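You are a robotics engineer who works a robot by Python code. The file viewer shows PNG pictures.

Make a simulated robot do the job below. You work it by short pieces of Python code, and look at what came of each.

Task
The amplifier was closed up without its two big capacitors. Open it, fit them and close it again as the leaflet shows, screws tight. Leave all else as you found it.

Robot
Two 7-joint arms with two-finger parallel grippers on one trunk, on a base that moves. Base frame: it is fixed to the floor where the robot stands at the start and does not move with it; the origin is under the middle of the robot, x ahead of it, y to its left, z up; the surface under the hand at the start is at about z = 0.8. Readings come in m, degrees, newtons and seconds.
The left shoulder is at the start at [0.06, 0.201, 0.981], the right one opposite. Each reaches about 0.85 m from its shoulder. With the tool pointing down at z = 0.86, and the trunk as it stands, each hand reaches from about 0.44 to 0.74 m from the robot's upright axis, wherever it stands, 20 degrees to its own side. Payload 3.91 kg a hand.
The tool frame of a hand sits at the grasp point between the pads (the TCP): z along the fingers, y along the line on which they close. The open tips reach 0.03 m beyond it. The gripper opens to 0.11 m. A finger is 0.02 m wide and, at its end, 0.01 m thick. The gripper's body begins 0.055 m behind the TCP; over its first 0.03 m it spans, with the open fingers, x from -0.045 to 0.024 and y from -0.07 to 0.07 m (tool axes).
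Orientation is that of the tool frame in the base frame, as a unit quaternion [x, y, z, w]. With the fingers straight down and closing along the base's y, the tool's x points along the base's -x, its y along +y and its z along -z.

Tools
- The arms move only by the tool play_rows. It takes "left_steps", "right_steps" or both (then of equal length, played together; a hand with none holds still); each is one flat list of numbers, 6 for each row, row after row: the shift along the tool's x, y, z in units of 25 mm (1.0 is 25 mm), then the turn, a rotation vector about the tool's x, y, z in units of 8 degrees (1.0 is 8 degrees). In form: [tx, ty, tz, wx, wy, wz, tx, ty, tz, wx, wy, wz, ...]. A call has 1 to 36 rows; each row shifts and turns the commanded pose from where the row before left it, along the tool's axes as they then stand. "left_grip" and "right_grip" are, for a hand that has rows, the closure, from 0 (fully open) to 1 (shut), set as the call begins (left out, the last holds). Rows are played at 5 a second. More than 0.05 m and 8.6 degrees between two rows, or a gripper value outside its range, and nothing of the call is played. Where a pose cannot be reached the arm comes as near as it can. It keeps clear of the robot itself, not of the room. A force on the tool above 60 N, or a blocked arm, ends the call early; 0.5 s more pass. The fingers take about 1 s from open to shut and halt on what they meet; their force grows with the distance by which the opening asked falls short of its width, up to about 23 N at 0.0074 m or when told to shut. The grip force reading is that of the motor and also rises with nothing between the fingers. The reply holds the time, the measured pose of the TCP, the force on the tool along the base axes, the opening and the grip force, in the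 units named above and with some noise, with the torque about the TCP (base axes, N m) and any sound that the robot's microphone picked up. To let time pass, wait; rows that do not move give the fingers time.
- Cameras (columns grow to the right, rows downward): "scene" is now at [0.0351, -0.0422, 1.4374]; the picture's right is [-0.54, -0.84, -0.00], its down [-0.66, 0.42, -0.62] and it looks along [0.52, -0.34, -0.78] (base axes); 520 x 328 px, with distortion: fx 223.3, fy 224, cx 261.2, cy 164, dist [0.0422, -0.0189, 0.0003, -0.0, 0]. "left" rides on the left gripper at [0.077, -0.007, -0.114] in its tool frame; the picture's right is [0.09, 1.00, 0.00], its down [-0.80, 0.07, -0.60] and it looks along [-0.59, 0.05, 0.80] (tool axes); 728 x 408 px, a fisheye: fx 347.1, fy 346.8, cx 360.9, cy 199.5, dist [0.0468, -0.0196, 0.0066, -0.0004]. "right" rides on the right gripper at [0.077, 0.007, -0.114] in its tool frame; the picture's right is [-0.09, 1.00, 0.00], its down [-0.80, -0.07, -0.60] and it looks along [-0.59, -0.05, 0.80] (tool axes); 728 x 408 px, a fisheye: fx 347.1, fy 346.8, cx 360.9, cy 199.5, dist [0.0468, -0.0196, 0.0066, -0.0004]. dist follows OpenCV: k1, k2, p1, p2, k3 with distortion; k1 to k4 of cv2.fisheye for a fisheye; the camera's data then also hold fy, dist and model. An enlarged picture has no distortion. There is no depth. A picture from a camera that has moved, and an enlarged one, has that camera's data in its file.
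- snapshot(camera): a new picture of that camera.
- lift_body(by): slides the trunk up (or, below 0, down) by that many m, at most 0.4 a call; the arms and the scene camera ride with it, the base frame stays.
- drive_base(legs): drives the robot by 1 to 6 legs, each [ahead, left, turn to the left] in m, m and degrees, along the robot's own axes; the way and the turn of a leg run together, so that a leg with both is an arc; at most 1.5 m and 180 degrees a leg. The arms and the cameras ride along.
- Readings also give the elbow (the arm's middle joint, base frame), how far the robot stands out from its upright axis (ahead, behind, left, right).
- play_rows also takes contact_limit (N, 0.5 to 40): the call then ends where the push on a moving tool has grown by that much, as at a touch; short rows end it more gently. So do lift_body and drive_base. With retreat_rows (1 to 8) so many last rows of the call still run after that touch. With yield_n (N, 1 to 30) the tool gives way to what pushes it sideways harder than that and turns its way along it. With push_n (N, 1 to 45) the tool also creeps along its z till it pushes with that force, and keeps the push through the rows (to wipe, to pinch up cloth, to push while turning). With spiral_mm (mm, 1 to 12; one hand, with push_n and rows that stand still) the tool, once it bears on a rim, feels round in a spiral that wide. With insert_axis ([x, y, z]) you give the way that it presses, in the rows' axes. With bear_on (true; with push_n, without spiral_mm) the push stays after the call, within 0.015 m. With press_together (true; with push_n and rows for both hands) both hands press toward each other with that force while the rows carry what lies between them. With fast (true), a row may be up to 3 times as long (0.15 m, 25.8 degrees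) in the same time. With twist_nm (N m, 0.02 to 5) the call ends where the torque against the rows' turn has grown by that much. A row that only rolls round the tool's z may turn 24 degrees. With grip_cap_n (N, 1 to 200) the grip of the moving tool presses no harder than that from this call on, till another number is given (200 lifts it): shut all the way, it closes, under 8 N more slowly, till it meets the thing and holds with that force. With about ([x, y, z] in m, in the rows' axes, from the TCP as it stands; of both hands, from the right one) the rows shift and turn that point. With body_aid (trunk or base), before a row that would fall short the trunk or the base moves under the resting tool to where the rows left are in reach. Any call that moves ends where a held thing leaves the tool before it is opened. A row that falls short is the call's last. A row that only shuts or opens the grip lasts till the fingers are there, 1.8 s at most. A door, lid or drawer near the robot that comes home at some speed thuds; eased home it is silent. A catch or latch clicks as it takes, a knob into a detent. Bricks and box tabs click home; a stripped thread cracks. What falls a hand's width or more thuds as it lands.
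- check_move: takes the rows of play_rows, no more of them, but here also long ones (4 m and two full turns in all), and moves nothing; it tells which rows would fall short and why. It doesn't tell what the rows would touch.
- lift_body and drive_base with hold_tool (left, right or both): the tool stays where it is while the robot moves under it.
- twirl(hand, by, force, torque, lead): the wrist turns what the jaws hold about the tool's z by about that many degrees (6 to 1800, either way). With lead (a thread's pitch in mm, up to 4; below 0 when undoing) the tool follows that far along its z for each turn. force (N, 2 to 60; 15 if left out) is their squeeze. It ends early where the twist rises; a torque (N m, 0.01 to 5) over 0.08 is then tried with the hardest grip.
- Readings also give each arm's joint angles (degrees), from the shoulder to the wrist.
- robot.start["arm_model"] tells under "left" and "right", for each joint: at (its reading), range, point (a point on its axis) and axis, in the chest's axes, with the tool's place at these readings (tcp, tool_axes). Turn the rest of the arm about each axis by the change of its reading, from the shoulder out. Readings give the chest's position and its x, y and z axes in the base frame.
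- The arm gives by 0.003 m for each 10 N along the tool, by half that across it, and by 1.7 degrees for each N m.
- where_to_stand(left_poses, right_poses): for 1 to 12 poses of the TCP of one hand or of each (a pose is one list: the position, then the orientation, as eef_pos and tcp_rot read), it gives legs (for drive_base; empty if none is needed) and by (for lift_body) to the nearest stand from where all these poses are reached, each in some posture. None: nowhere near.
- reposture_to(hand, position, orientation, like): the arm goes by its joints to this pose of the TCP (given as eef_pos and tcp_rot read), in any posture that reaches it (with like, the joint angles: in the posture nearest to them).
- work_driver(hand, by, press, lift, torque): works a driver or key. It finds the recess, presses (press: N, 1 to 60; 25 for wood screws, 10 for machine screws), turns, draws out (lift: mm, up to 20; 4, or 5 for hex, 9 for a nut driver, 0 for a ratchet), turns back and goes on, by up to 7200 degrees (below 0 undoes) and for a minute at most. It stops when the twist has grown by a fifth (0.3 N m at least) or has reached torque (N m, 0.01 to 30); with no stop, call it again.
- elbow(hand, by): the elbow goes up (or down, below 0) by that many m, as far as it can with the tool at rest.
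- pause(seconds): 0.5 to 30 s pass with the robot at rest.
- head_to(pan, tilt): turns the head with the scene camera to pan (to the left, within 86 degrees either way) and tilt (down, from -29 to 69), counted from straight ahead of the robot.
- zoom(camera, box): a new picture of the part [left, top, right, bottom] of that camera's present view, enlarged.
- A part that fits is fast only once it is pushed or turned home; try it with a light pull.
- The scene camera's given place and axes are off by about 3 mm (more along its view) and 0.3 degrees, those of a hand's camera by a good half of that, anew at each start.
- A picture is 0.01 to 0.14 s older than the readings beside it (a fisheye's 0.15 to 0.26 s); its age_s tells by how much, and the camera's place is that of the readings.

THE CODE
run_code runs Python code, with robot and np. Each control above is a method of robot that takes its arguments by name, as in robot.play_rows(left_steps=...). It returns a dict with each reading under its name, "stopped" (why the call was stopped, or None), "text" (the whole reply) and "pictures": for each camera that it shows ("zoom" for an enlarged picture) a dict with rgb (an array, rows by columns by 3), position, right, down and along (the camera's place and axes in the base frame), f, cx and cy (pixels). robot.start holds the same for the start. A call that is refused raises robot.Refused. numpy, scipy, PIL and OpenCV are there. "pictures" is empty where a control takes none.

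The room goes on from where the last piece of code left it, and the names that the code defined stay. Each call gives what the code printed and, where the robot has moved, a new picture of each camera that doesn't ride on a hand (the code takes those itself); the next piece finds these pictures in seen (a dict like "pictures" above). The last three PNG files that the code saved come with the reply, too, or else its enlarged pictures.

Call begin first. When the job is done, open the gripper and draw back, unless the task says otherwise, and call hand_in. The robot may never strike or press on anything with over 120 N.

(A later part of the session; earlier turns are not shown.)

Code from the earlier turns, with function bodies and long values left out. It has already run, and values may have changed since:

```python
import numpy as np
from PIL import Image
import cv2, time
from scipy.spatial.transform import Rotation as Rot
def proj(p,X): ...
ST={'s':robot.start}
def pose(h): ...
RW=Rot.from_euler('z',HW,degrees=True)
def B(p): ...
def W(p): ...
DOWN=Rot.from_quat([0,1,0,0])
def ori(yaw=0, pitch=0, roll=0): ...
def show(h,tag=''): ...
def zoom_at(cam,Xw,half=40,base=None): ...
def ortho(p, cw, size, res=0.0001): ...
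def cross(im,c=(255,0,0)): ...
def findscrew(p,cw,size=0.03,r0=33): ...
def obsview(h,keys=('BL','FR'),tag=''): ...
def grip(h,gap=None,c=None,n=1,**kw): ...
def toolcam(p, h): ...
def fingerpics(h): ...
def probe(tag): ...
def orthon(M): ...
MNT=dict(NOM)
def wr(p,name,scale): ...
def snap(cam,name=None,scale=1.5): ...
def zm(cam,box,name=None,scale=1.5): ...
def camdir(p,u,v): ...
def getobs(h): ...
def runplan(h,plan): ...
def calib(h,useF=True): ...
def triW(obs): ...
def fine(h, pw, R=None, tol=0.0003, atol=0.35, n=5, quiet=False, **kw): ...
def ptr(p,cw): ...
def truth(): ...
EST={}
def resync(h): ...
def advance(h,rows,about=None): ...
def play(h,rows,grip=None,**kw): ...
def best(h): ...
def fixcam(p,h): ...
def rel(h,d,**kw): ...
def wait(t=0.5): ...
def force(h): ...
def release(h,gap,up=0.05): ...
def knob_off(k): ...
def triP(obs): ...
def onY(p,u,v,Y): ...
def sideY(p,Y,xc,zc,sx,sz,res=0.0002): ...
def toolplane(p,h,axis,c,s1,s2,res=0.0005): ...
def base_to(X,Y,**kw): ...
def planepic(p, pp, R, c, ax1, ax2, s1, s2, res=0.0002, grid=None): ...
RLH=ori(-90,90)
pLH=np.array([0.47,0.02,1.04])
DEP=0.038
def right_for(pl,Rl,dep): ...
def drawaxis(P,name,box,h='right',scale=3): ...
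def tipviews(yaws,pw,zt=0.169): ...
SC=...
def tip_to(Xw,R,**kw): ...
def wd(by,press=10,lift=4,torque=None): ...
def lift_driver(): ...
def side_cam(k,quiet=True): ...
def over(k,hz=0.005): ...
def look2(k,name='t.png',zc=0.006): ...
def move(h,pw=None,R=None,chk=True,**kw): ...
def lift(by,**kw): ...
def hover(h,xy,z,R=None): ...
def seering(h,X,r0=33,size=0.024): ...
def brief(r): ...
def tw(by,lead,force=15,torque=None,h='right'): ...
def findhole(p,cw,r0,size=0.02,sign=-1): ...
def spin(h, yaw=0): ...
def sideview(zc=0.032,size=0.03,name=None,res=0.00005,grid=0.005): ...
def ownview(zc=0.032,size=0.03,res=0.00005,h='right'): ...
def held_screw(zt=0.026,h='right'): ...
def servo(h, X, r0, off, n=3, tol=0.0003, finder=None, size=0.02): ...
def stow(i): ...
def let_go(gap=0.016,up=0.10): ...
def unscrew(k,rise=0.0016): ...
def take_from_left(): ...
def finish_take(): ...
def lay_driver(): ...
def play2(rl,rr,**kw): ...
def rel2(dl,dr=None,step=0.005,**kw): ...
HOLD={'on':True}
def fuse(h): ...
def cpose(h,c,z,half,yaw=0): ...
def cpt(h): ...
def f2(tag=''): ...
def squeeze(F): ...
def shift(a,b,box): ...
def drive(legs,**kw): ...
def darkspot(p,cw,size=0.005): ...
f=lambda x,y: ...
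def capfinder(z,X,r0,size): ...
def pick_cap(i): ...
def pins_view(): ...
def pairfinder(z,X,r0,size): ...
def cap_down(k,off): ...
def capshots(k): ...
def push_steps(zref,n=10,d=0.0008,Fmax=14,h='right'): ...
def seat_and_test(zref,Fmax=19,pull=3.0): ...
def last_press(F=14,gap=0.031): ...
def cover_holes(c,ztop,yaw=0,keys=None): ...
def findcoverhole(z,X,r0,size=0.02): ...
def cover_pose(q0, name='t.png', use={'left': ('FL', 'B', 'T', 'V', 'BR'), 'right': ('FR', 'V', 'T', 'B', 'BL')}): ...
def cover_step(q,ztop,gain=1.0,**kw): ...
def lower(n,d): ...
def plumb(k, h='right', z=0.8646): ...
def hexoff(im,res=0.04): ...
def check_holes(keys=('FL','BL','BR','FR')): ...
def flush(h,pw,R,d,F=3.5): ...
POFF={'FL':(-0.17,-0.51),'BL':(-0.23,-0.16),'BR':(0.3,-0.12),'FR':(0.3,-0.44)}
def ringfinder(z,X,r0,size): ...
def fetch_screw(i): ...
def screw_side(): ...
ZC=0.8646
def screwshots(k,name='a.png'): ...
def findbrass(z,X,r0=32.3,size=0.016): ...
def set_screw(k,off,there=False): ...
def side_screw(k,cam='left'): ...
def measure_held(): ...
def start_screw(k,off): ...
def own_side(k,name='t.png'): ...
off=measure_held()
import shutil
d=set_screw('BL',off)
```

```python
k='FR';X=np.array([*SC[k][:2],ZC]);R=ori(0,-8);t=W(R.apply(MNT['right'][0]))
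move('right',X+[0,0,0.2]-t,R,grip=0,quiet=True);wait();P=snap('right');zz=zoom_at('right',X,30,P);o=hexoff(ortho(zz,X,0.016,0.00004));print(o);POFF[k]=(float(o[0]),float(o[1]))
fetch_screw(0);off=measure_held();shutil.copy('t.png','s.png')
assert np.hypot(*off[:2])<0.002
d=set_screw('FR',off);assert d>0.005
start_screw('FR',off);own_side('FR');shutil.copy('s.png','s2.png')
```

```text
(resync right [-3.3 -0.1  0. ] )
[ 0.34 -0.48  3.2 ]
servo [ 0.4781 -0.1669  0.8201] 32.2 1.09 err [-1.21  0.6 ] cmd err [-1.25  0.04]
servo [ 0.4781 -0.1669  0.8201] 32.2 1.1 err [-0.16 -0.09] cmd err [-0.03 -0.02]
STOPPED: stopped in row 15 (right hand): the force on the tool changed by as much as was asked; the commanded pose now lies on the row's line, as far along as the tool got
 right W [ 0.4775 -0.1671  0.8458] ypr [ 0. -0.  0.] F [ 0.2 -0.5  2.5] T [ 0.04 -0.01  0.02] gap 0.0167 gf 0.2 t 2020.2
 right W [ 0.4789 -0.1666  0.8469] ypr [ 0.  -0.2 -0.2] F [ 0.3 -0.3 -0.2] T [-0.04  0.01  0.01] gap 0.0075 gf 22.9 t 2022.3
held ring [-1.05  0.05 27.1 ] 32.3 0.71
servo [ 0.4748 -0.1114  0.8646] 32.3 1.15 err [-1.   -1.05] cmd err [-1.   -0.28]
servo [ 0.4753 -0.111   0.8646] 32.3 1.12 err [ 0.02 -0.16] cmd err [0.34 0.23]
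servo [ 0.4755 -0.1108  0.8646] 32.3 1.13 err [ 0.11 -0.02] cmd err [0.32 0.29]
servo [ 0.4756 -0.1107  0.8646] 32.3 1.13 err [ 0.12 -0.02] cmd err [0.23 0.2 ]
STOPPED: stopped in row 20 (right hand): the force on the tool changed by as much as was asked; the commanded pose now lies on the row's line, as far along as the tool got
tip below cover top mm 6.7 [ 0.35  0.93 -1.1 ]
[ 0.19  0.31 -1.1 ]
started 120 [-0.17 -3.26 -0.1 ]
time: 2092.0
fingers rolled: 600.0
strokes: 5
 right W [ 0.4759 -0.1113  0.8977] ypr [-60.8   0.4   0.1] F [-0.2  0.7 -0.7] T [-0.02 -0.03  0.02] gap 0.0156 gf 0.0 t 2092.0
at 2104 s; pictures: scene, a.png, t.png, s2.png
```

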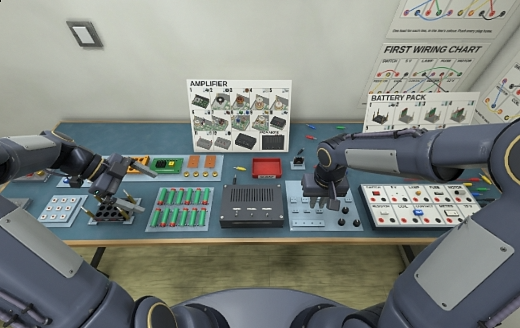

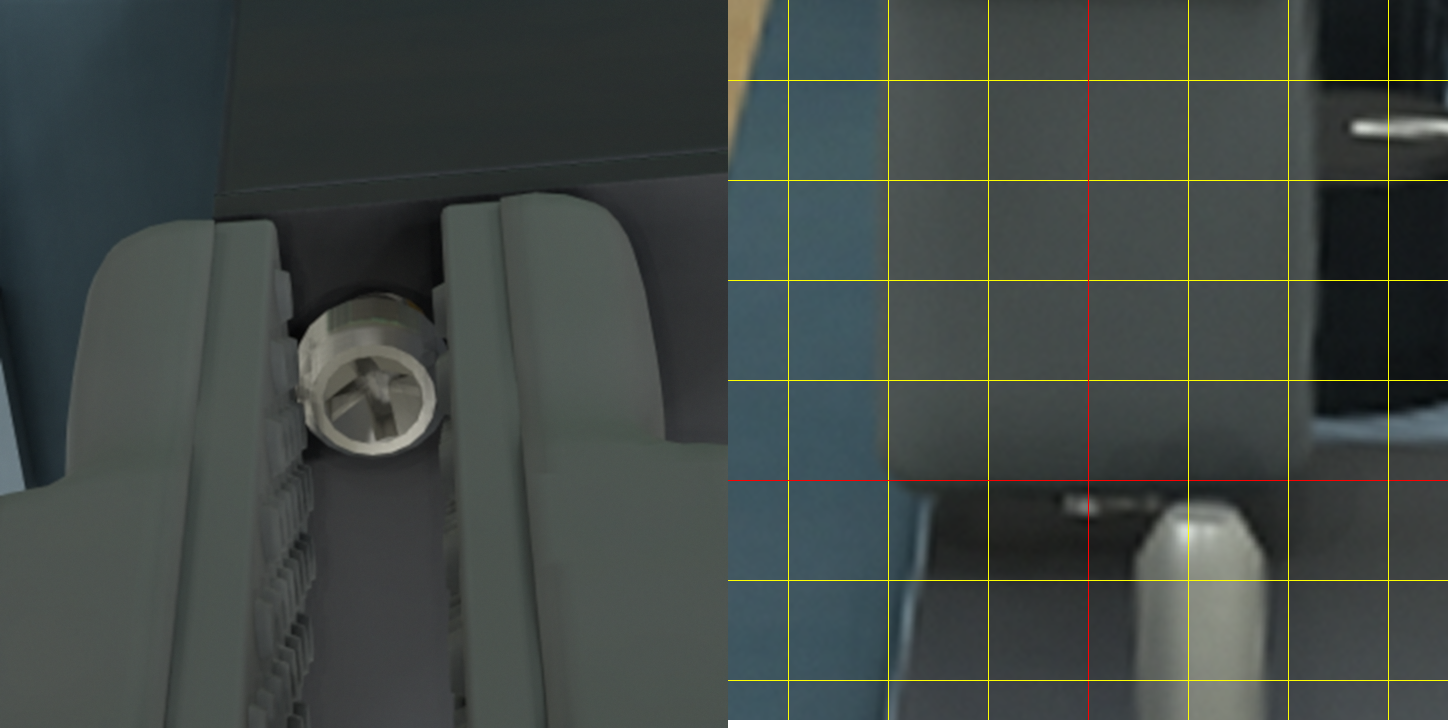

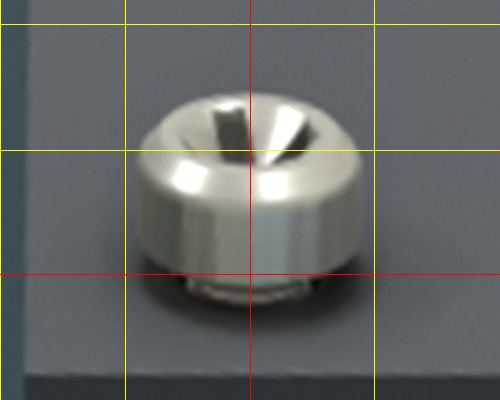

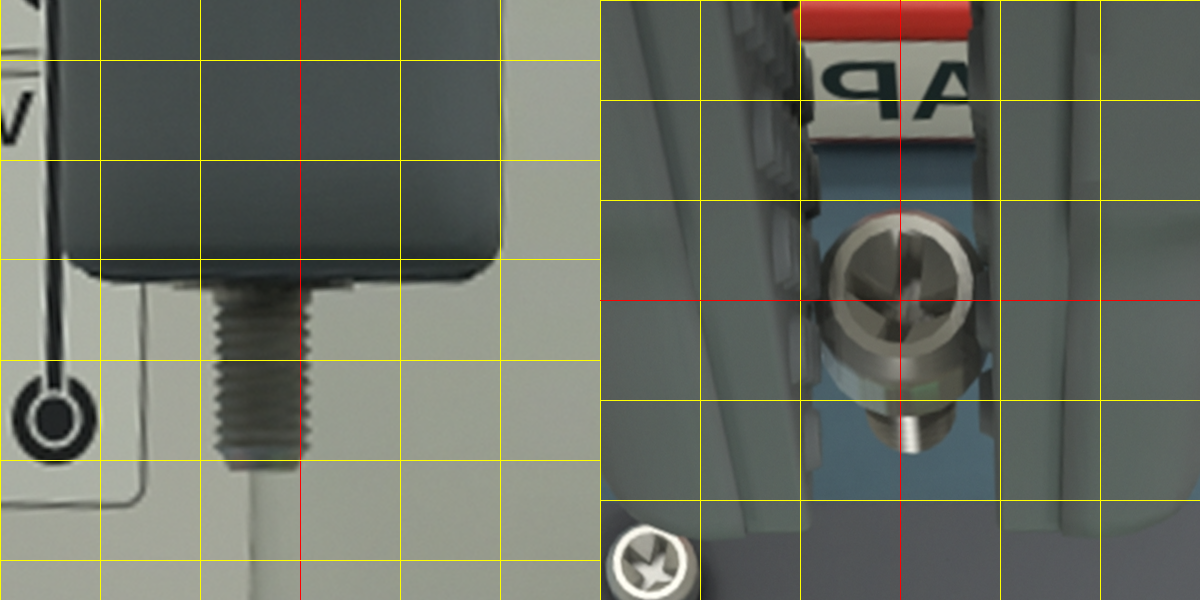

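```python
move('right',[0.55,-0.33,1.06],ori(0,15),grip=1-0.05/0.11,quiet=True);move('left',[0.48,0.25,1.14],ori(-90,50),quiet=True)
lift(-0.07);base_to(0.12,0.0)
move('right',[0.72,-0.378,0.93],ori(0,15,-3));wait()
P=snap('right');z=zoom_at('right',[0.75,-0.385,0.815],100,P)
Image.fromarray(cross(ortho(z,[0.785,-0.39,0.816],(0.24,0.16),0.0003))).save('t.png')
RD=ori(-0.4,15,-3);zt=W(RD.apply([0,0,1]));tD=np.array([0.7768,-0.3862,0.8357])
move('right',tD-0.05*zt,RD,grip=1-0.038/0.11,step=0.01,contact_limit=4)
move('right',tD-0.02*zt,RD,step=0.005,contact_limit=3)
r=move('right',tD,RD,step=0.002,contact_limit=3)
wait();snap('right','r.png');
```

```text
chest z 1.0089 [-0.453, 0.137] None
base W [ 0.1206 -0.0005] hd -0.4 out [0.494, 0.287, 0.514, 0.37]
 right W [ 0.721  -0.3796  0.9314] ypr [-0.  15.1 -2.9] F [ 0.5 -0.2  0.8] T [0.   0.02 0.01] gap 0.0496 gf 0.2 t 2112.9
 right W [ 0.764  -0.3827  0.8841] ypr [-0.3 14.9 -2.7] F [-0.5  0.8 -0.6] T [-0.   -0.02  0.01] gap 0.0376 gf 0.0 t 2116.4
 right W [ 0.7709 -0.384   0.8549] ypr [-0.5 14.9 -2.7] F [-0.4  0.5  0.1] T [-0.04  0.   -0.01] gap 0.0376 gf 0.0 t 2118.2
 right W [ 0.7762 -0.3859  0.8363] ypr [-0.3 14.9 -2.9] F [-0.   0.8  0.8] T [ 0.    0.   -0.03] gap 0.0376 gf 0.0 t 2120.8
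at 2121 s; pictures: scene, t.png, r.png
```

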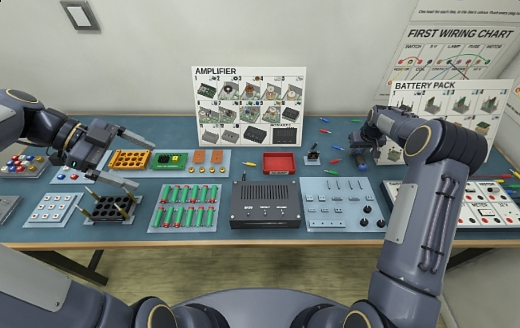

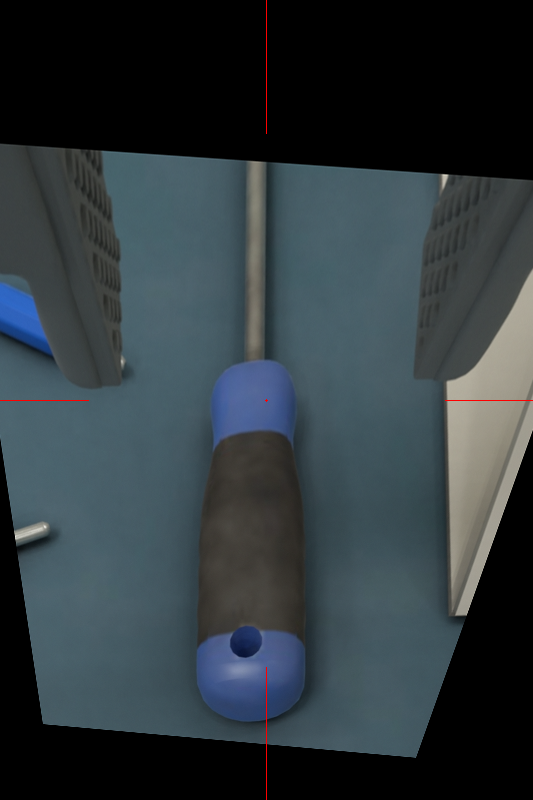

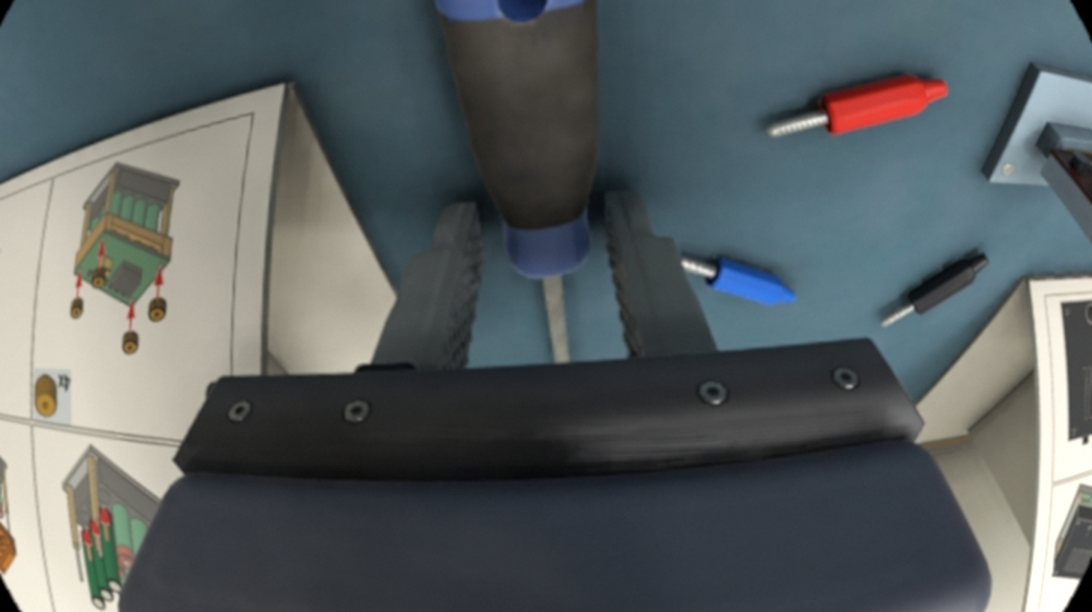

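```python
rel('right',[-0.0012,0.0007,0],quiet=True);grip('right',c=1);wait();show('right')
rel('right',-0.02*zt,step=0.005,quiet=True);rel('right',-0.05*zt+[-0.01,0.008,0],step=0.015,quiet=True)
move('right',[0.60,-0.33,1.0],ori(0,15),step=0.025,quiet=True)
base_to(0,0)
move('right',[0.47,-0.12,1.03],ori(0,15),step=0.025,quiet=True)
move('left',[0.48,0.06,1.07],ori(-90,50),grip=0,quiet=True);wait()
P=snap('left');pp,R=best('right');z=zoom_at('left',W(pp+R.apply([0,0,0.025])),140,P)
Image.fromarray(planepic(z,pp,R,[-0.01,0,0.025],[1,0,0],[0,0,1],0.26,0.12,grid=0.05)).save('t.png');snap('right','r.png');
```

```text
right W [ 0.7759 -0.3837  0.8373] ypr [-0.1 14.8 -3.4] F [-0.5 -0.3  0.5] T [-0.02  0.01 -0.02] gap 0.0263 gf 23.1 t 2123.1
base W [0.002  0.0008] hd 0.3 out [0.51, 0.287, 0.514, 0.383]
at 2134 s; pictures: scene, t.png, r.png
```

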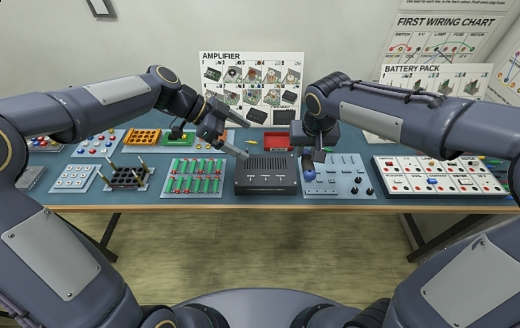

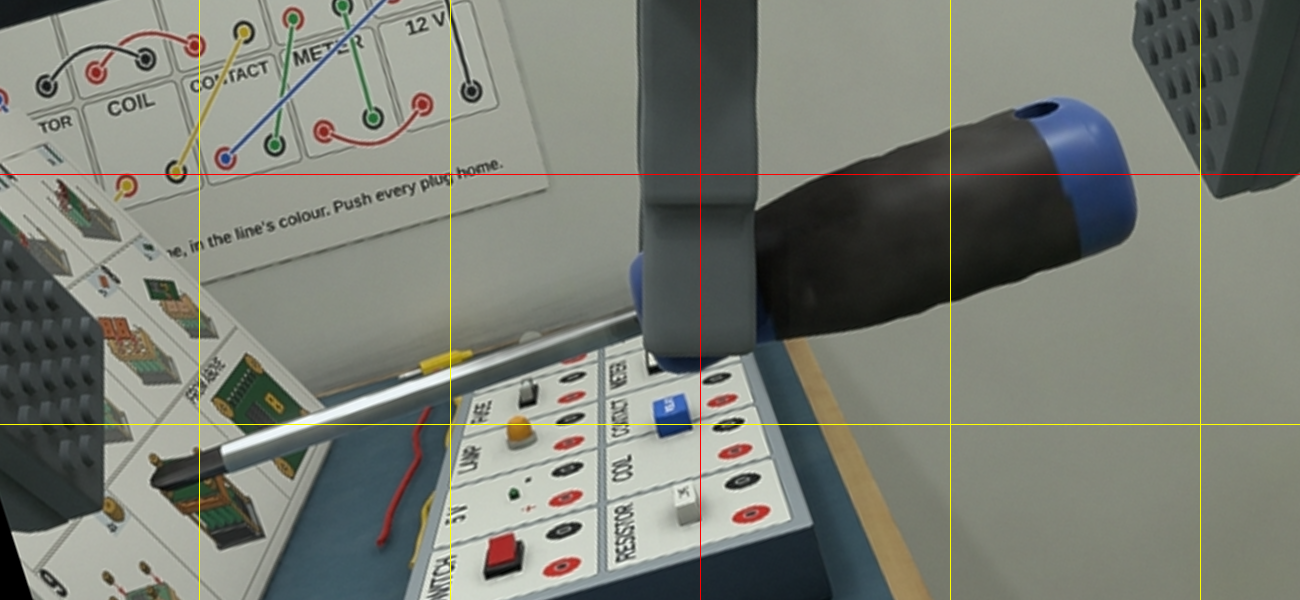

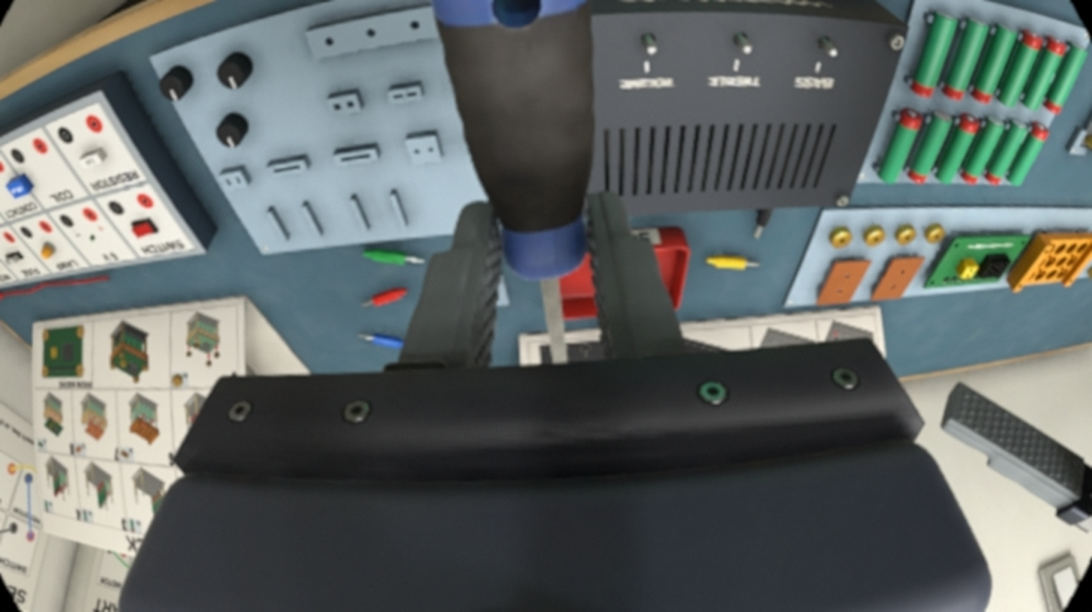

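```python
buttR=np.array([0.0867,0,-0.0033]);Rrd=Rot.from_euler('y',-71.7,degrees=True)
pRH,RRH=right_for(pLH,RLH,DEP);zr=W(RRH.apply([0,0,1]))
move('left',[0.46,0.22,1.08],ori(-90,70),quiet=True)
move('left',pLH+[0,0.14,0.02],RLH,grip=1-0.05/0.11,quiet=True)
move('right',pRH+[0,-0.02,0],RRH,step=0.02,ang=6,quiet=True);move('right',pRH+[0,-0.01,0],RRH,quiet=True);move('right',pRH,RRH)
for dy in(0.09,0.08,0.07,0.06): move('left',pLH+[0,dy,0],RLH,quiet=True)
r=move('left',pLH,RLH,step=0.006,contact_limit=3);wait()
z=zm('left',[260,30,460,230]);pl,Rl=best('left');im=z['rgb'].copy()
for s in list(np.arange(0.0,0.2,0.02))+[0.207]:
    u,v=proj(z,pl+Rl.apply([0,0,s-DEP]))[0];cv2.circle(im,(int(u*16),int(v*16)),24,(255,0,0),-1,cv2.LINE_AA,4)
Image.fromarray(im).save('b.png');zm('scene',[200,120,320,190],'c.png');
pr,Rr=best('right');print(Rl.inv().apply(pr+Rr.apply(buttR)-pl),(Rl.inv()*Rr*Rrd).as_rotvec(degrees=True))
```

```text
right W [ 0.471  -0.025   1.0643] ypr [-90.1  18.5   0. ] F [ 0.4 -0.1 -0.8] T [ 0.02 -0.05 -0.04] gap 0.0263 gf 22.6 t 2143.0
 left W [0.4693 0.0204 1.0384] ypr [-77.8  89.9 -12.2] F [ 0.2  0.8 -0.1] T [0.01 0.   0.  ] gap 0.0498 gf 0.1 t 2149.3
[-0.0007  0.0007 -0.0379] [-0.1326 -0.1811  0.061 ]
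at 2150 s; pictures: scene, b.png, c.png
```

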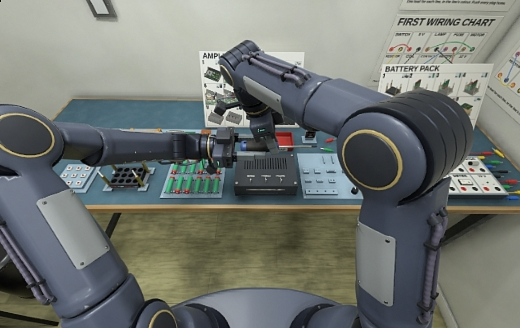

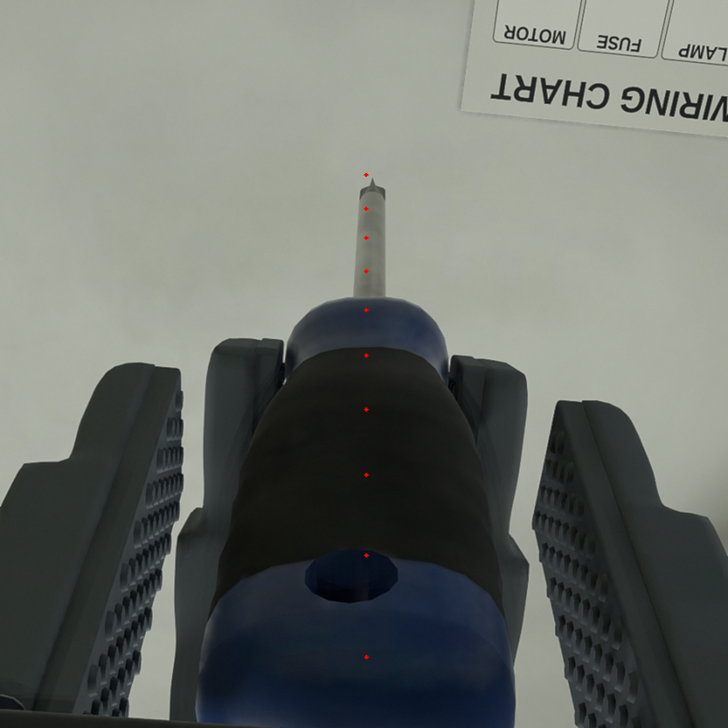

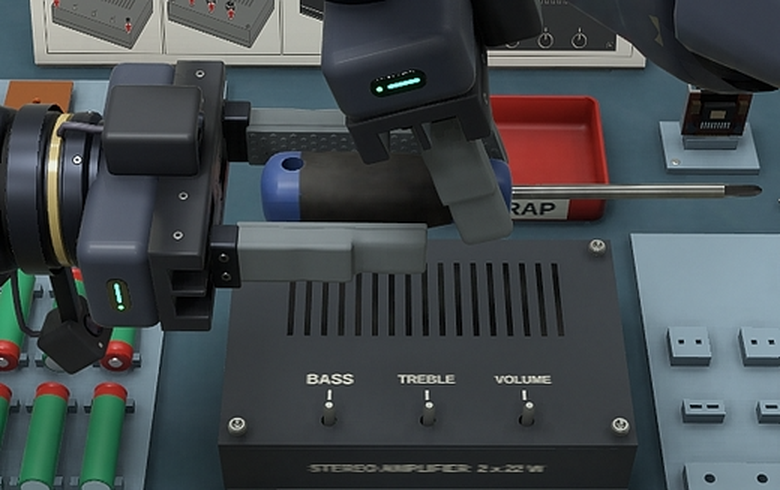

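```python
rel('left',[-0.0005,0,0.0008],quiet=True)
grip('left',c=1);wait();show('left');grip('right',0.05);wait()
rel('right',-0.05*zr,step=0.01,contact_limit=3,quiet=True)
move('right',[0.47,-0.2,1.16],ori(-45,10),quiet=True);move('right',[0.47,-0.33,1.02],ori(30,10),quiet=True)
move('left',[0.50,0.03,1.10],ori(-90,0),step=0.02,ang=6,quiet=True);move('left',[0.50,0.03,1.10],ori(0,0),step=0.02,ang=6,quiet=True)
lift(0.09);base_to(0.07,-0.07)
TIP=np.array([-0.001,0.0015,0.169]);grip('right',c=0)
def over(k,hz=0.0065):
    tip_to(SC[k]+[0,0,0.05],ori(0),quiet=True);tip_to(SC[k]+[0,0,0.03],ori(0),quiet=True);tip_to(SC[k]+[0,0,0.015],ori(0),quiet=True);tip_to(SC[k]+[0,0,hz],ori(0),step=0.005)
move('right',[0.55,-0.30,1.0],ori(80,30),quiet=True)
over('BR');side_cam('BR');look2('BR');print(ST['s']['left_joint angles'])
```

```text
left W [0.4702 0.0201 1.0414] ypr [-159.7   89.6   69.6] F [-0.9  0.3 -1.1] T [ 0.04 -0.04 -0.01] gap 0.0326 gf 22.9 t 2151.9
chest z 1.0983 [-0.544, 0.046] None
base W [ 0.0685 -0.072 ] hd -0.2 out [0.548, 0.287, 0.298, 0.403]
(resync left [-0.4  3.2  1.8] )
 left W [ 0.596  -0.1129  1.044 ] ypr [ 0.3 -0.1 -0.1] F [-0.7  0.6 -1.3] T [-0.05 -0.02 -0.02] gap 0.0327 gf 22.3 t 2180.9
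[-44.5, 54.6, -26.2, 66.5, 3.6, 71.2, 25.8]
at 2183 s; pictures: scene, t.png
```

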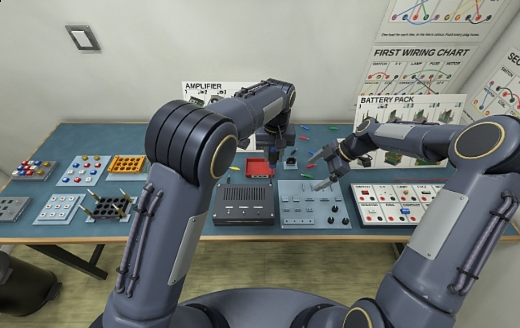

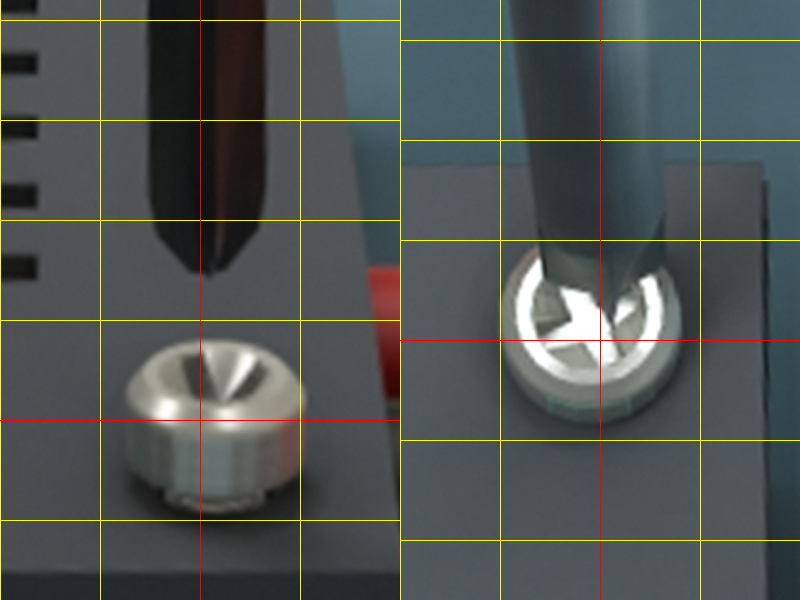

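```python
rel('left',[0.0004,0.0009,-0.0005],quiet=True)
r=wd(1440);look2('BR')
```

```text
time: 2246.6
turned: 883.0
stopped: the twist has grown
 left W [ 0.5988 -0.1116  1.033 ] ypr [-136.3   -0.5   -0.7] F [-0.1 -0.7 -0.3] T [-0.04 -0.04  0.  ] gap 0.0327 gf 22.8 t 2246.6
at 2247 s; pictures: scene, t.png
```

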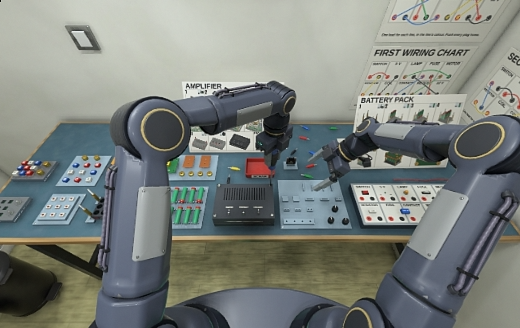

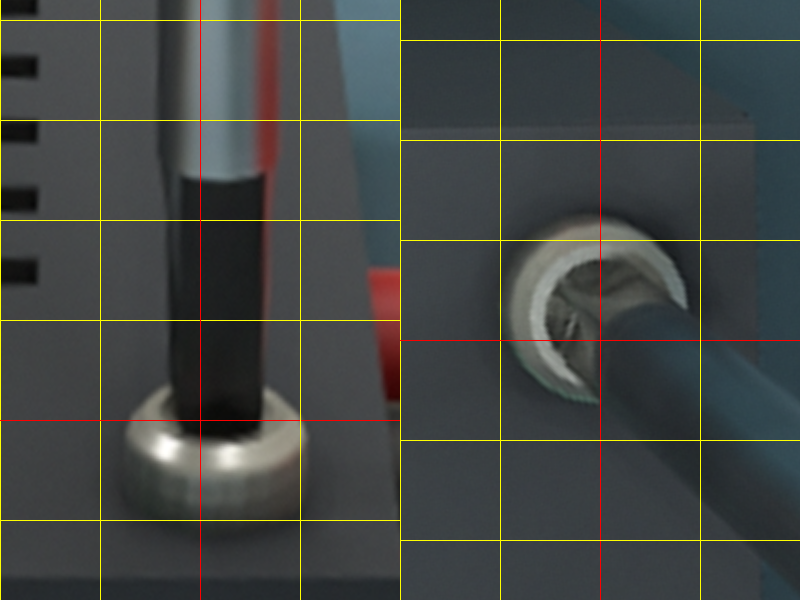

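```python
print(ST['s']['left_joint angles'])
def yawnow(h='left'): return (RW.inv()*pose(h)[1]*DOWN.inv()).as_euler('ZYX',degrees=True)[0]
def probe_tight(k,F=15,Tmax=0.5,n=12,da=2.0):
    HOLD['on']=True
    for i in range(14):
        play('left',[[0,0,0.001/0.025,0,0,0]]);f=force('left')
        if f[2]>F: break
    print('press',f,W(pose('left')[0]))
    pp,R=pose('left');ab=R.inv().apply(B(SC[k])-pp);ab=[float(ab[0]),float(ab[1]),float(ab[2])];print('about',ab)
    for i in range(n):
        play('left',[[0,0,0,0,0,da/8]],about=ab);f=force('left');T=W(ST['s']['left_ft_torque'])
        print(round(yawnow(),1),f,np.round(T,2),'z',round(W(pose('left')[0])[2],4),ST['s']['left_finger_gap'])
        if abs(T[2])>Tmax or np.linalg.norm(f[:2])>6: break
    return ab
ab=probe_tight('BR',Tmax=0.42);look2('BR')
```

```text
[-22.7, 54.1, 15.2, 66.3, -30.6, 75.2, -91.5]
press [-1.97  1.19 17.5 ] [ 0.5989 -0.1099  1.0332]
about [-0.0031845533357066215, 0.0009538550817305667, 0.16488350733465315]
-137.7 [-1.1   0.49 17.2 ] [0.13 0.21 0.18] z 1.0332 0.0327
-139.7 [-0.66  1.46 17.7 ] [0.22 0.12 0.21] z 1.0328 0.0327
-141.9 [-0.12  1.48 17.7 ] [0.17 0.12 0.18] z 1.0333 0.0327
-143.9 [-1.15  1.57 17.4 ] [0.13 0.18 0.14] z 1.0333 0.0327
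-145.6 [-1.46  0.32 18.  ] [0.1  0.19 0.2 ] z 1.0333 0.0327
-147.7 [-0.96  0.66 15.7 ] [0.06 0.17 0.25] z 1.0333 0.0327
-150.0 [-0.01  0.98 14.4 ] [0.12 0.04 0.1 ] z 1.0333 0.0327
-151.6 [-0.84  0.39 17.  ] [0.15 0.15 0.14] z 1.0333 0.0327
-153.7 [-0.78  0.75 17.  ] [0.19 0.13 0.16] z 1.0324 0.0327
-155.8 [-0.66  0.25 17.8 ] [0.12 0.21 0.21] z 1.0325 0.0327
-157.8 [-0.98  0.22 17.9 ] [0.14 0.2  0.28] z 1.0325 0.0327
-159.8 [-0.71  1.32 17.9 ] [0.15 0.16 0.21] z 1.0337 0.0327
at 2268 s; pictures: scene, t.png
```

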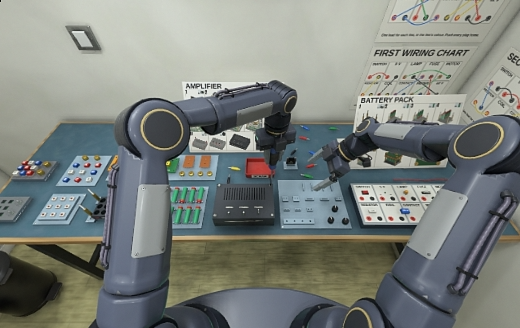

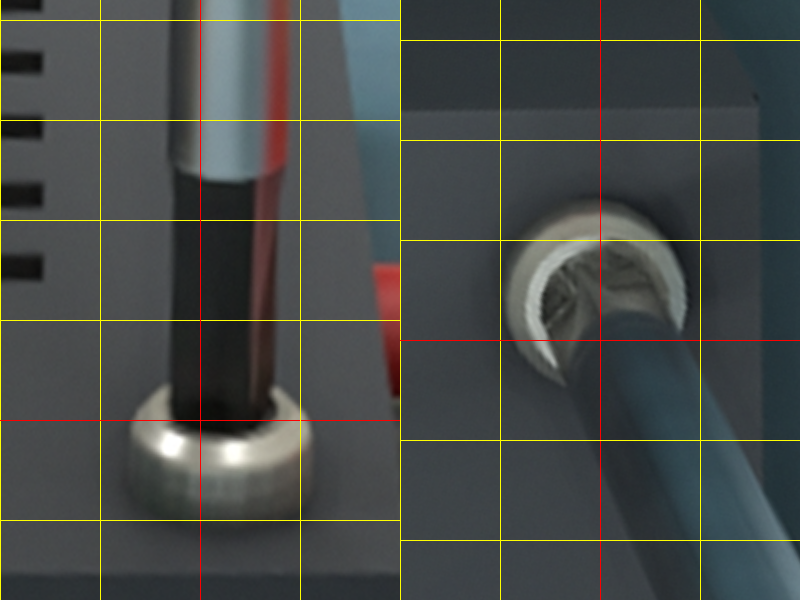

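```python
def turn_steps(ab,n,da=2.0,Tmax=0.36):
    Ts=[]
    for i in range(n):
        if ST['s']['left_joint angles'][6]<-160: print('wrist end');break
        r=play('left',[[0,0,0,0,0,da/8]],about=ab);T0=W(r['left_ft_torque'])[2];f=force('left');T=W(ST['s']['left_ft_torque']);Ts.append((T0+T[2])/2)
        print(round(yawnow(),1),f,'Tz',round(T0,2),round(T[2],2),'z',round(W(pose('left')[0])[2],4),ST['s']['left_finger_gap'])
        if (len(Ts)>1 and np.mean(Ts[-2:])>Tmax) or Ts[-1]>Tmax+0.12 or np.linalg.norm(f[:2])>6: break
    return Ts
Ts=turn_steps(ab,16);look2('BR')
```

```text
-161.7 [ 0.03  0.89 17.5 ] Tz 0.24 0.28 z 1.0317 0.0327
-163.7 [-1.25  1.3  16.6 ] Tz 0.36 0.21 z 1.0317 0.0327
-165.7 [ 0.52 -0.42 17.1 ] Tz 0.36 0.25 z 1.0328 0.0327
-167.7 [-0.43  1.67 18.2 ] Tz 0.4 0.17 z 1.0329 0.0327
-170.0 [-0.55  0.96 18.1 ] Tz 0.36 0.09 z 1.0329 0.0327
-171.7 [-1.25  0.09 16.8 ] Tz 0.39 0.22 z 1.0334 0.0327
-173.7 [-0.27 -0.12 18.  ] Tz 0.4 0.26 z 1.0334 0.0327
-175.8 [-1.25  1.3  18.2 ] Tz 0.37 0.29 z 1.0318 0.0327
-177.7 [-0.23  0.99 14.9 ] Tz 0.38 0.2 z 1.0325 0.0327
-179.7 [-1.31  0.94 17.8 ] Tz 0.43 0.23 z 1.0328 0.0327
178.4 [-0.12  0.5  17.4 ] Tz 0.41 0.19 z 1.0317 0.0327
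176.4 [-0.52  0.42 17.2 ] Tz 0.45 0.36 z 1.0317 0.0327
174.5 [-0.45  1.   18.3 ] Tz 0.32 0.28 z 1.0317 0.0327
172.5 [-0.94  0.12 18.5 ] Tz 0.45 0.38 z 1.0334 0.0327
170.4 [-0.76 -0.02 17.6 ] Tz 0.39 0.14 z 1.0331 0.0327
168.5 [-0.69  0.79 17.3 ] Tz 0.45 0.25 z 1.0323 0.0327
at 2284 s; pictures: scene, t.png
```

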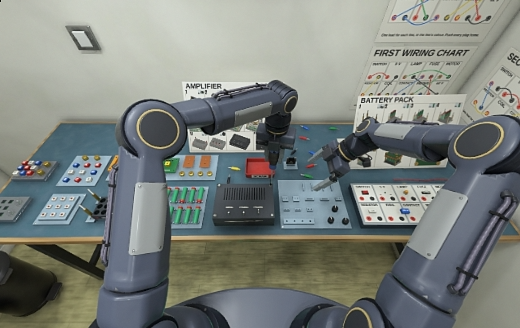

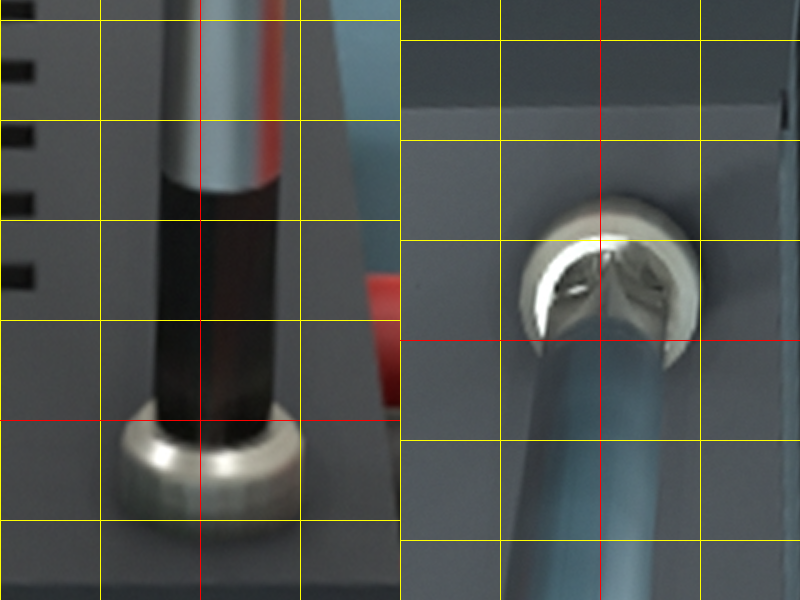

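```python
def unload(ab):
    play('left',[[0,0,0,0,0,-1.0/8]],about=ab);play('left',[[0,0,-0.002/0.025,0,0,0]]*4);print(force('left'));HOLD['on']=False;resync('left')
def lift_driver():
    rel('left',[0,0,0.012],step=0.004,quiet=True);rel('left',[0,0,0.03],quiet=True);spin('left',0)
unload(ab);lift_driver();print(ST['s']['left_joint angles'])
TIP=np.array([-0.0018,0.0008,0.1685])
def approach(k):
    if k in('FL','BL'): over(k);side_cam(k)
    else: side_cam(k);over(k)
    look2(k)
approach('FL')
```

```text
[-0.24 -0.44  1.2 ]
[-37.3, 52.1, -11.1, 61.5, -8.8, 77.1, 32.5]
 left W [0.4711 0.0781 1.0444] ypr [0.1 0.1 0. ] F [-0.2 -0.6 -1.4] T [-0.   -0.01 -0.03] gap 0.0327 gf 22.5 t 2296.3
at 2300 s; pictures: scene, t.png
```

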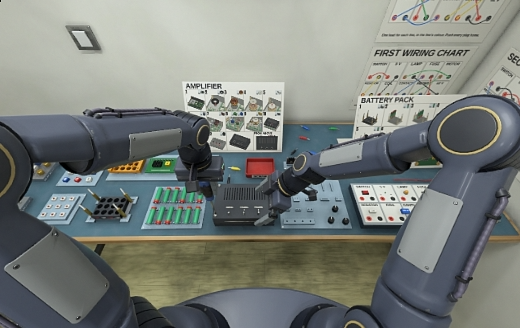

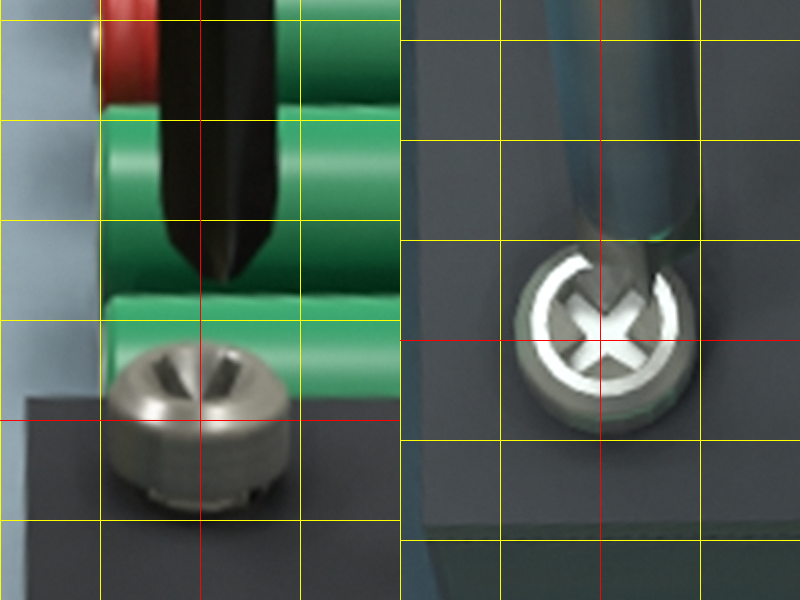

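```python
rel('left',[-0.0011,0.0012,-0.0005],quiet=True)
r=wd(1440);look2('FL');print(ST['s']['left_joint angles'])
```

```text
time: 2361.8
turned: 873.0
stopped: the twist has grown
 left W [0.4737 0.0796 1.033 ] ypr [-126.7   -0.9    0.1] F [-0.1  0.8  0.2] T [ 0.02 -0.02 -0.01] gap 0.0324 gf 22.6 t 2361.8
[-1.5, 21.2, 17.6, 110.6, -30.9, 59.3, -90.1]
at 2362 s; pictures: scene, t.png
```

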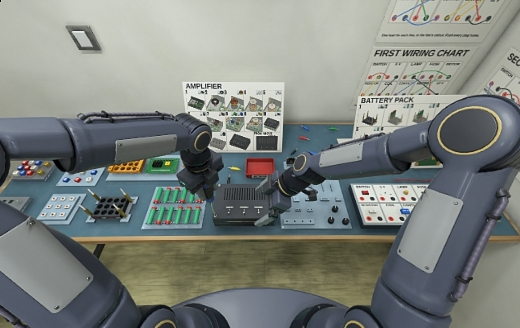

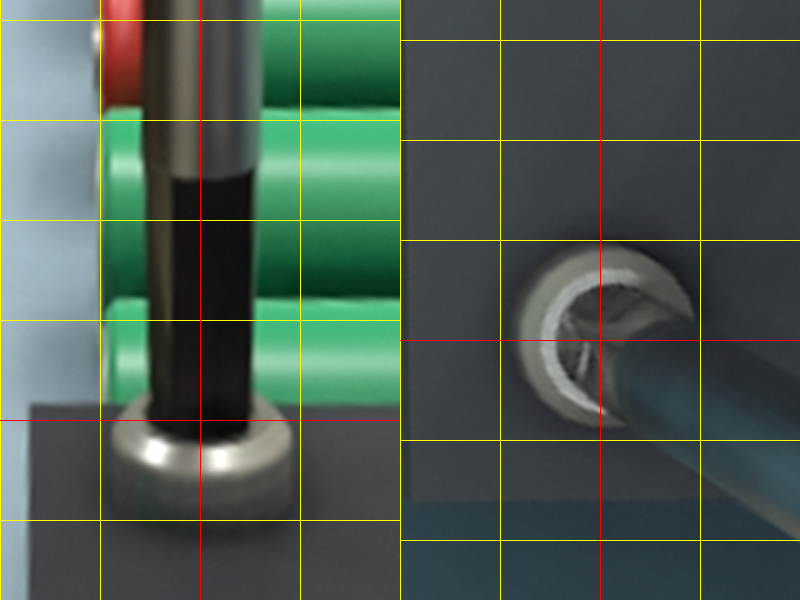

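```python
def finish(k,Tgoal=0.42,F=15,maxdeg=66):
    HOLD['on']=True
    for i in range(14):
        play('left',[[0,0,0.001/0.025,0,0,0]]);f=force('left')
        if f[2]>F: break
    print('press',f,W(pose('left')[0]));assert f[2]>F
    pp,R=pose('left');ab=[float(x) for x in R.inv().apply(B(SC[k])-pp)];Ts=[]
    for i in range(int(maxdeg/3)):
        if ST['s']['left_joint angles'][6]<-163: print('wrist end');break
        r=play('left',[[0,0,0,0,0,3/8]],about=ab);T0=W(r['left_ft_torque'])[2];Ts.append(T0);f=W(r['left_force'])
        print(round(yawnow()),round(T0,2),end=' | ')
        if (len(Ts)>2 and np.mean(Ts[-3:])>Tgoal) or T0>Tgoal+0.13 or np.linalg.norm(f[:2])>6: break
    print();show('left');return ab
ab=finish('FL');look2('FL')
```

```text
press [-1.64  1.67 17.8 ] [0.4742 0.079  1.0329]
-129 0.06 | -132 0.1 | -135 0.11 | -138 0.3 | -141 0.34 | -144 0.15 | -147 0.32 | -150 0.24 | -153 0.3 | -156 0.26 | -159 0.37 | -162 0.35 | -165 0.41 | -168 0.39 | -171 0.25 | -174 0.4 | -177 0.45 | -180 0.45 | 
 left W [0.4761 0.0773 1.0327] ypr [-179.8   -0.5   -0.9] F [-1.2  0.3 14.5] T [0.03 0.17 0.45] gap 0.0324 gf 22.5 t 2377.3
at 2378 s; pictures: scene, t.png
```

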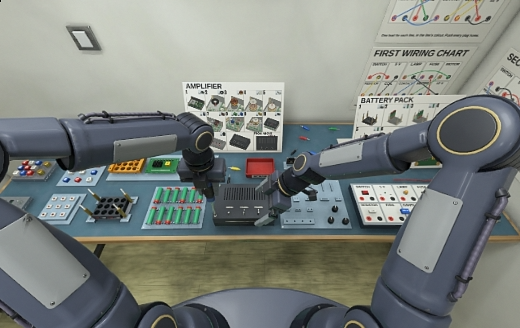

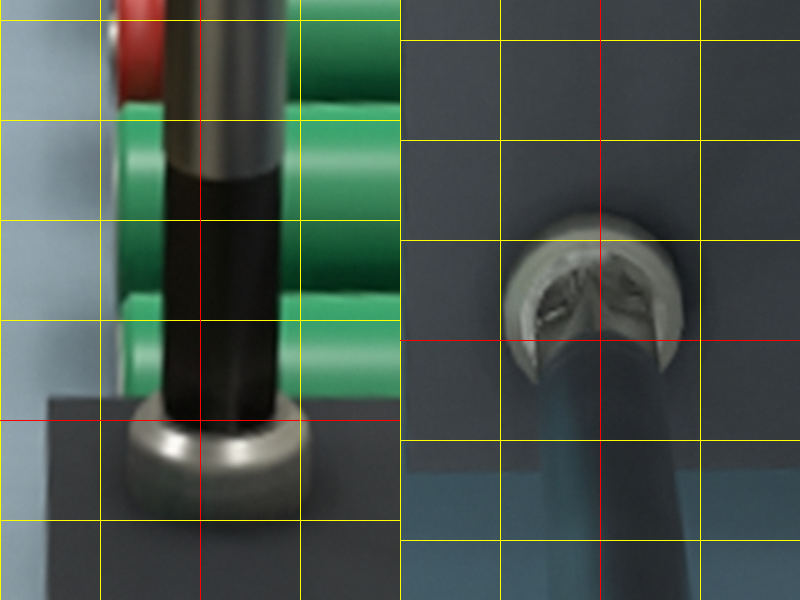

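```python
print(TIP, ab, SC)
unload(ab); lift_driver()
show('left')
```

```text
[-0.0018  0.0008  0.1685] [-0.0021667492598406723, -0.0009121984054877734, 0.16458983618812836] {'BL': array([0.5958, 0.0811, 0.8683]), 'BR': array([ 0.5967, -0.1108,  0.8683]), 'FL': array([0.4739, 0.0804, 0.8683]), 'FR': array([ 0.4747, -0.1116,  0.8683])}
[ 0.4  -0.15 -1.2 ]
 left W [0.4747 0.0786 1.0756] ypr [-0.1 -0.2  0.2] F [-0.3 -0.3 -0.6] T [0.01 0.02 0.01] gap 0.0324 gf 22.6 t 2386.3
at 2386 s; pictures: scene
```

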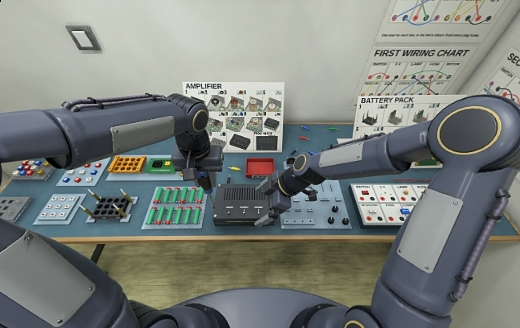

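```python
TIP=np.array([-0.0026,0.0,0.1685])
approach('BL')
```

```text
 left W [0.5933 0.0796 1.0433] ypr [-0.1 -0.   0.2] F [-0.5 -0.  -1.9] T [ 0.   -0.01  0.  ] gap 0.0324 gf 22.3 t 2389.5
at 2392 s; pictures: scene, t.png
```

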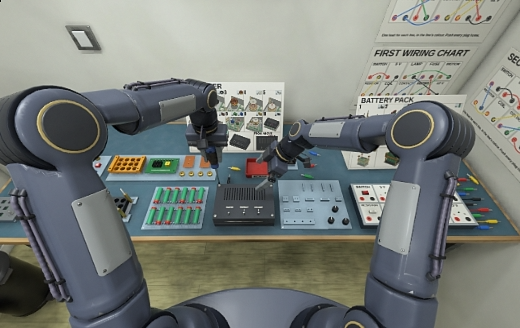

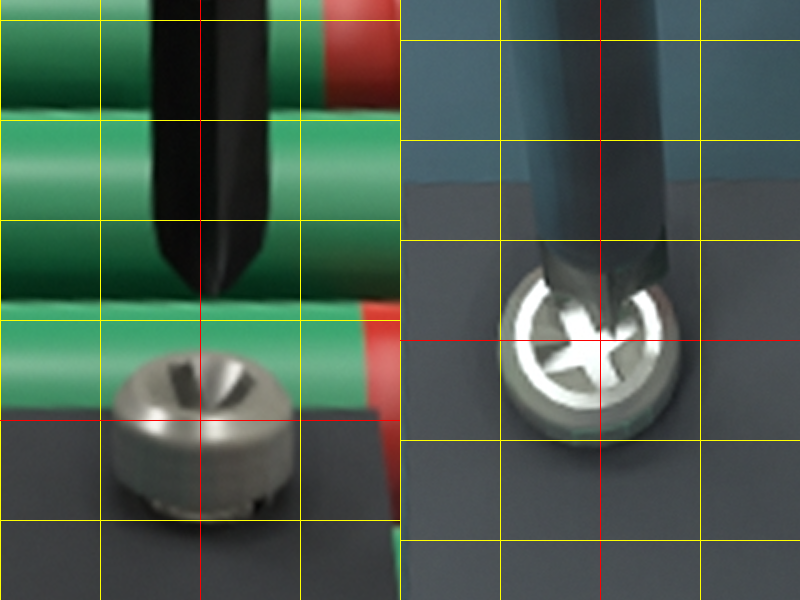

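```python
rel('left',[-0.0003,0.0008,-0.0005])
r=wd(1440)
look2('BL')
```

```text
left W [0.594  0.0821 1.0424] ypr [-0.1 -0.   0.2] F [ 0.6 -0.4 -0.1] T [0.04 0.03 0.01] gap 0.0324 gf 21.6 t 2392.5
time: 2452.3
turned: 897.0
stopped: the twist has grown
 left W [0.5953 0.0819 1.0334] ypr [-161.7   -1.     0.6] F [0.1 0.  0.4] T [ 0.01 -0.03  0.  ] gap 0.0324 gf 22.5 t 2452.3
at 2453 s; pictures: scene, t.png
```

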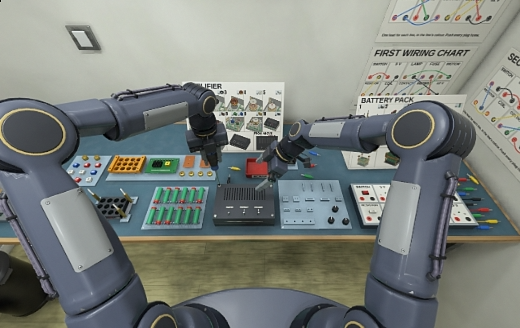

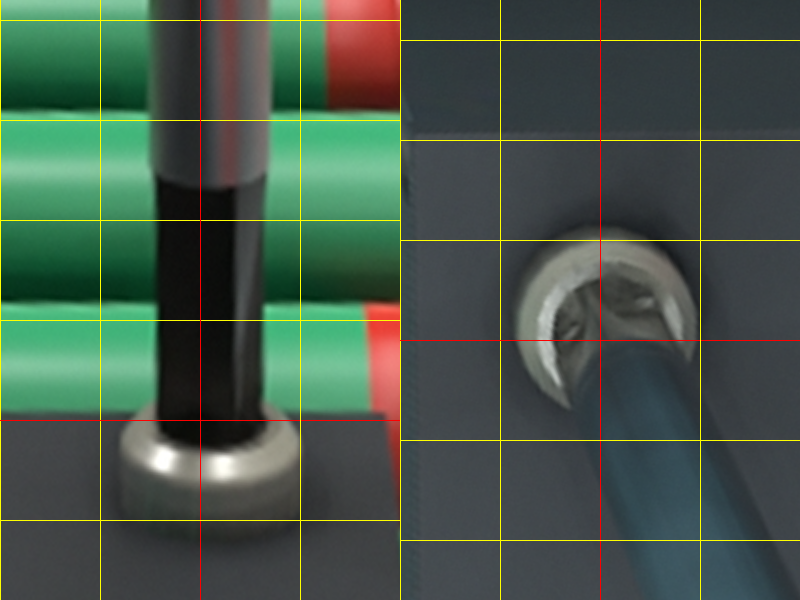

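```python
print(ST['s']['left_joint angles'])
ab=finish('BL')
```

```text
[6.4, 38.7, 27.4, 84.4, -38.8, 70.2, -128.7]
press [-0.72  1.1  17.4 ] [0.5953 0.0814 1.0329]
-165 0.11 | -167 0.31 | -170 0.34 | -173 0.34 | -176 0.32 | -179 0.29 | 178 0.32 | 175 0.39 | 172 0.26 | 169 0.38 | 166 0.38 | 163 0.42 | 160 0.35 | wrist end

 left W [0.5958 0.0793 1.0334] ypr [159.8  -1.2  -0.5] F [-0.4  0.  19. ] T [0.02 0.05 0.35] gap 0.0324 gf 21.9 t 2467.7
at 2468 s; pictures: scene
```

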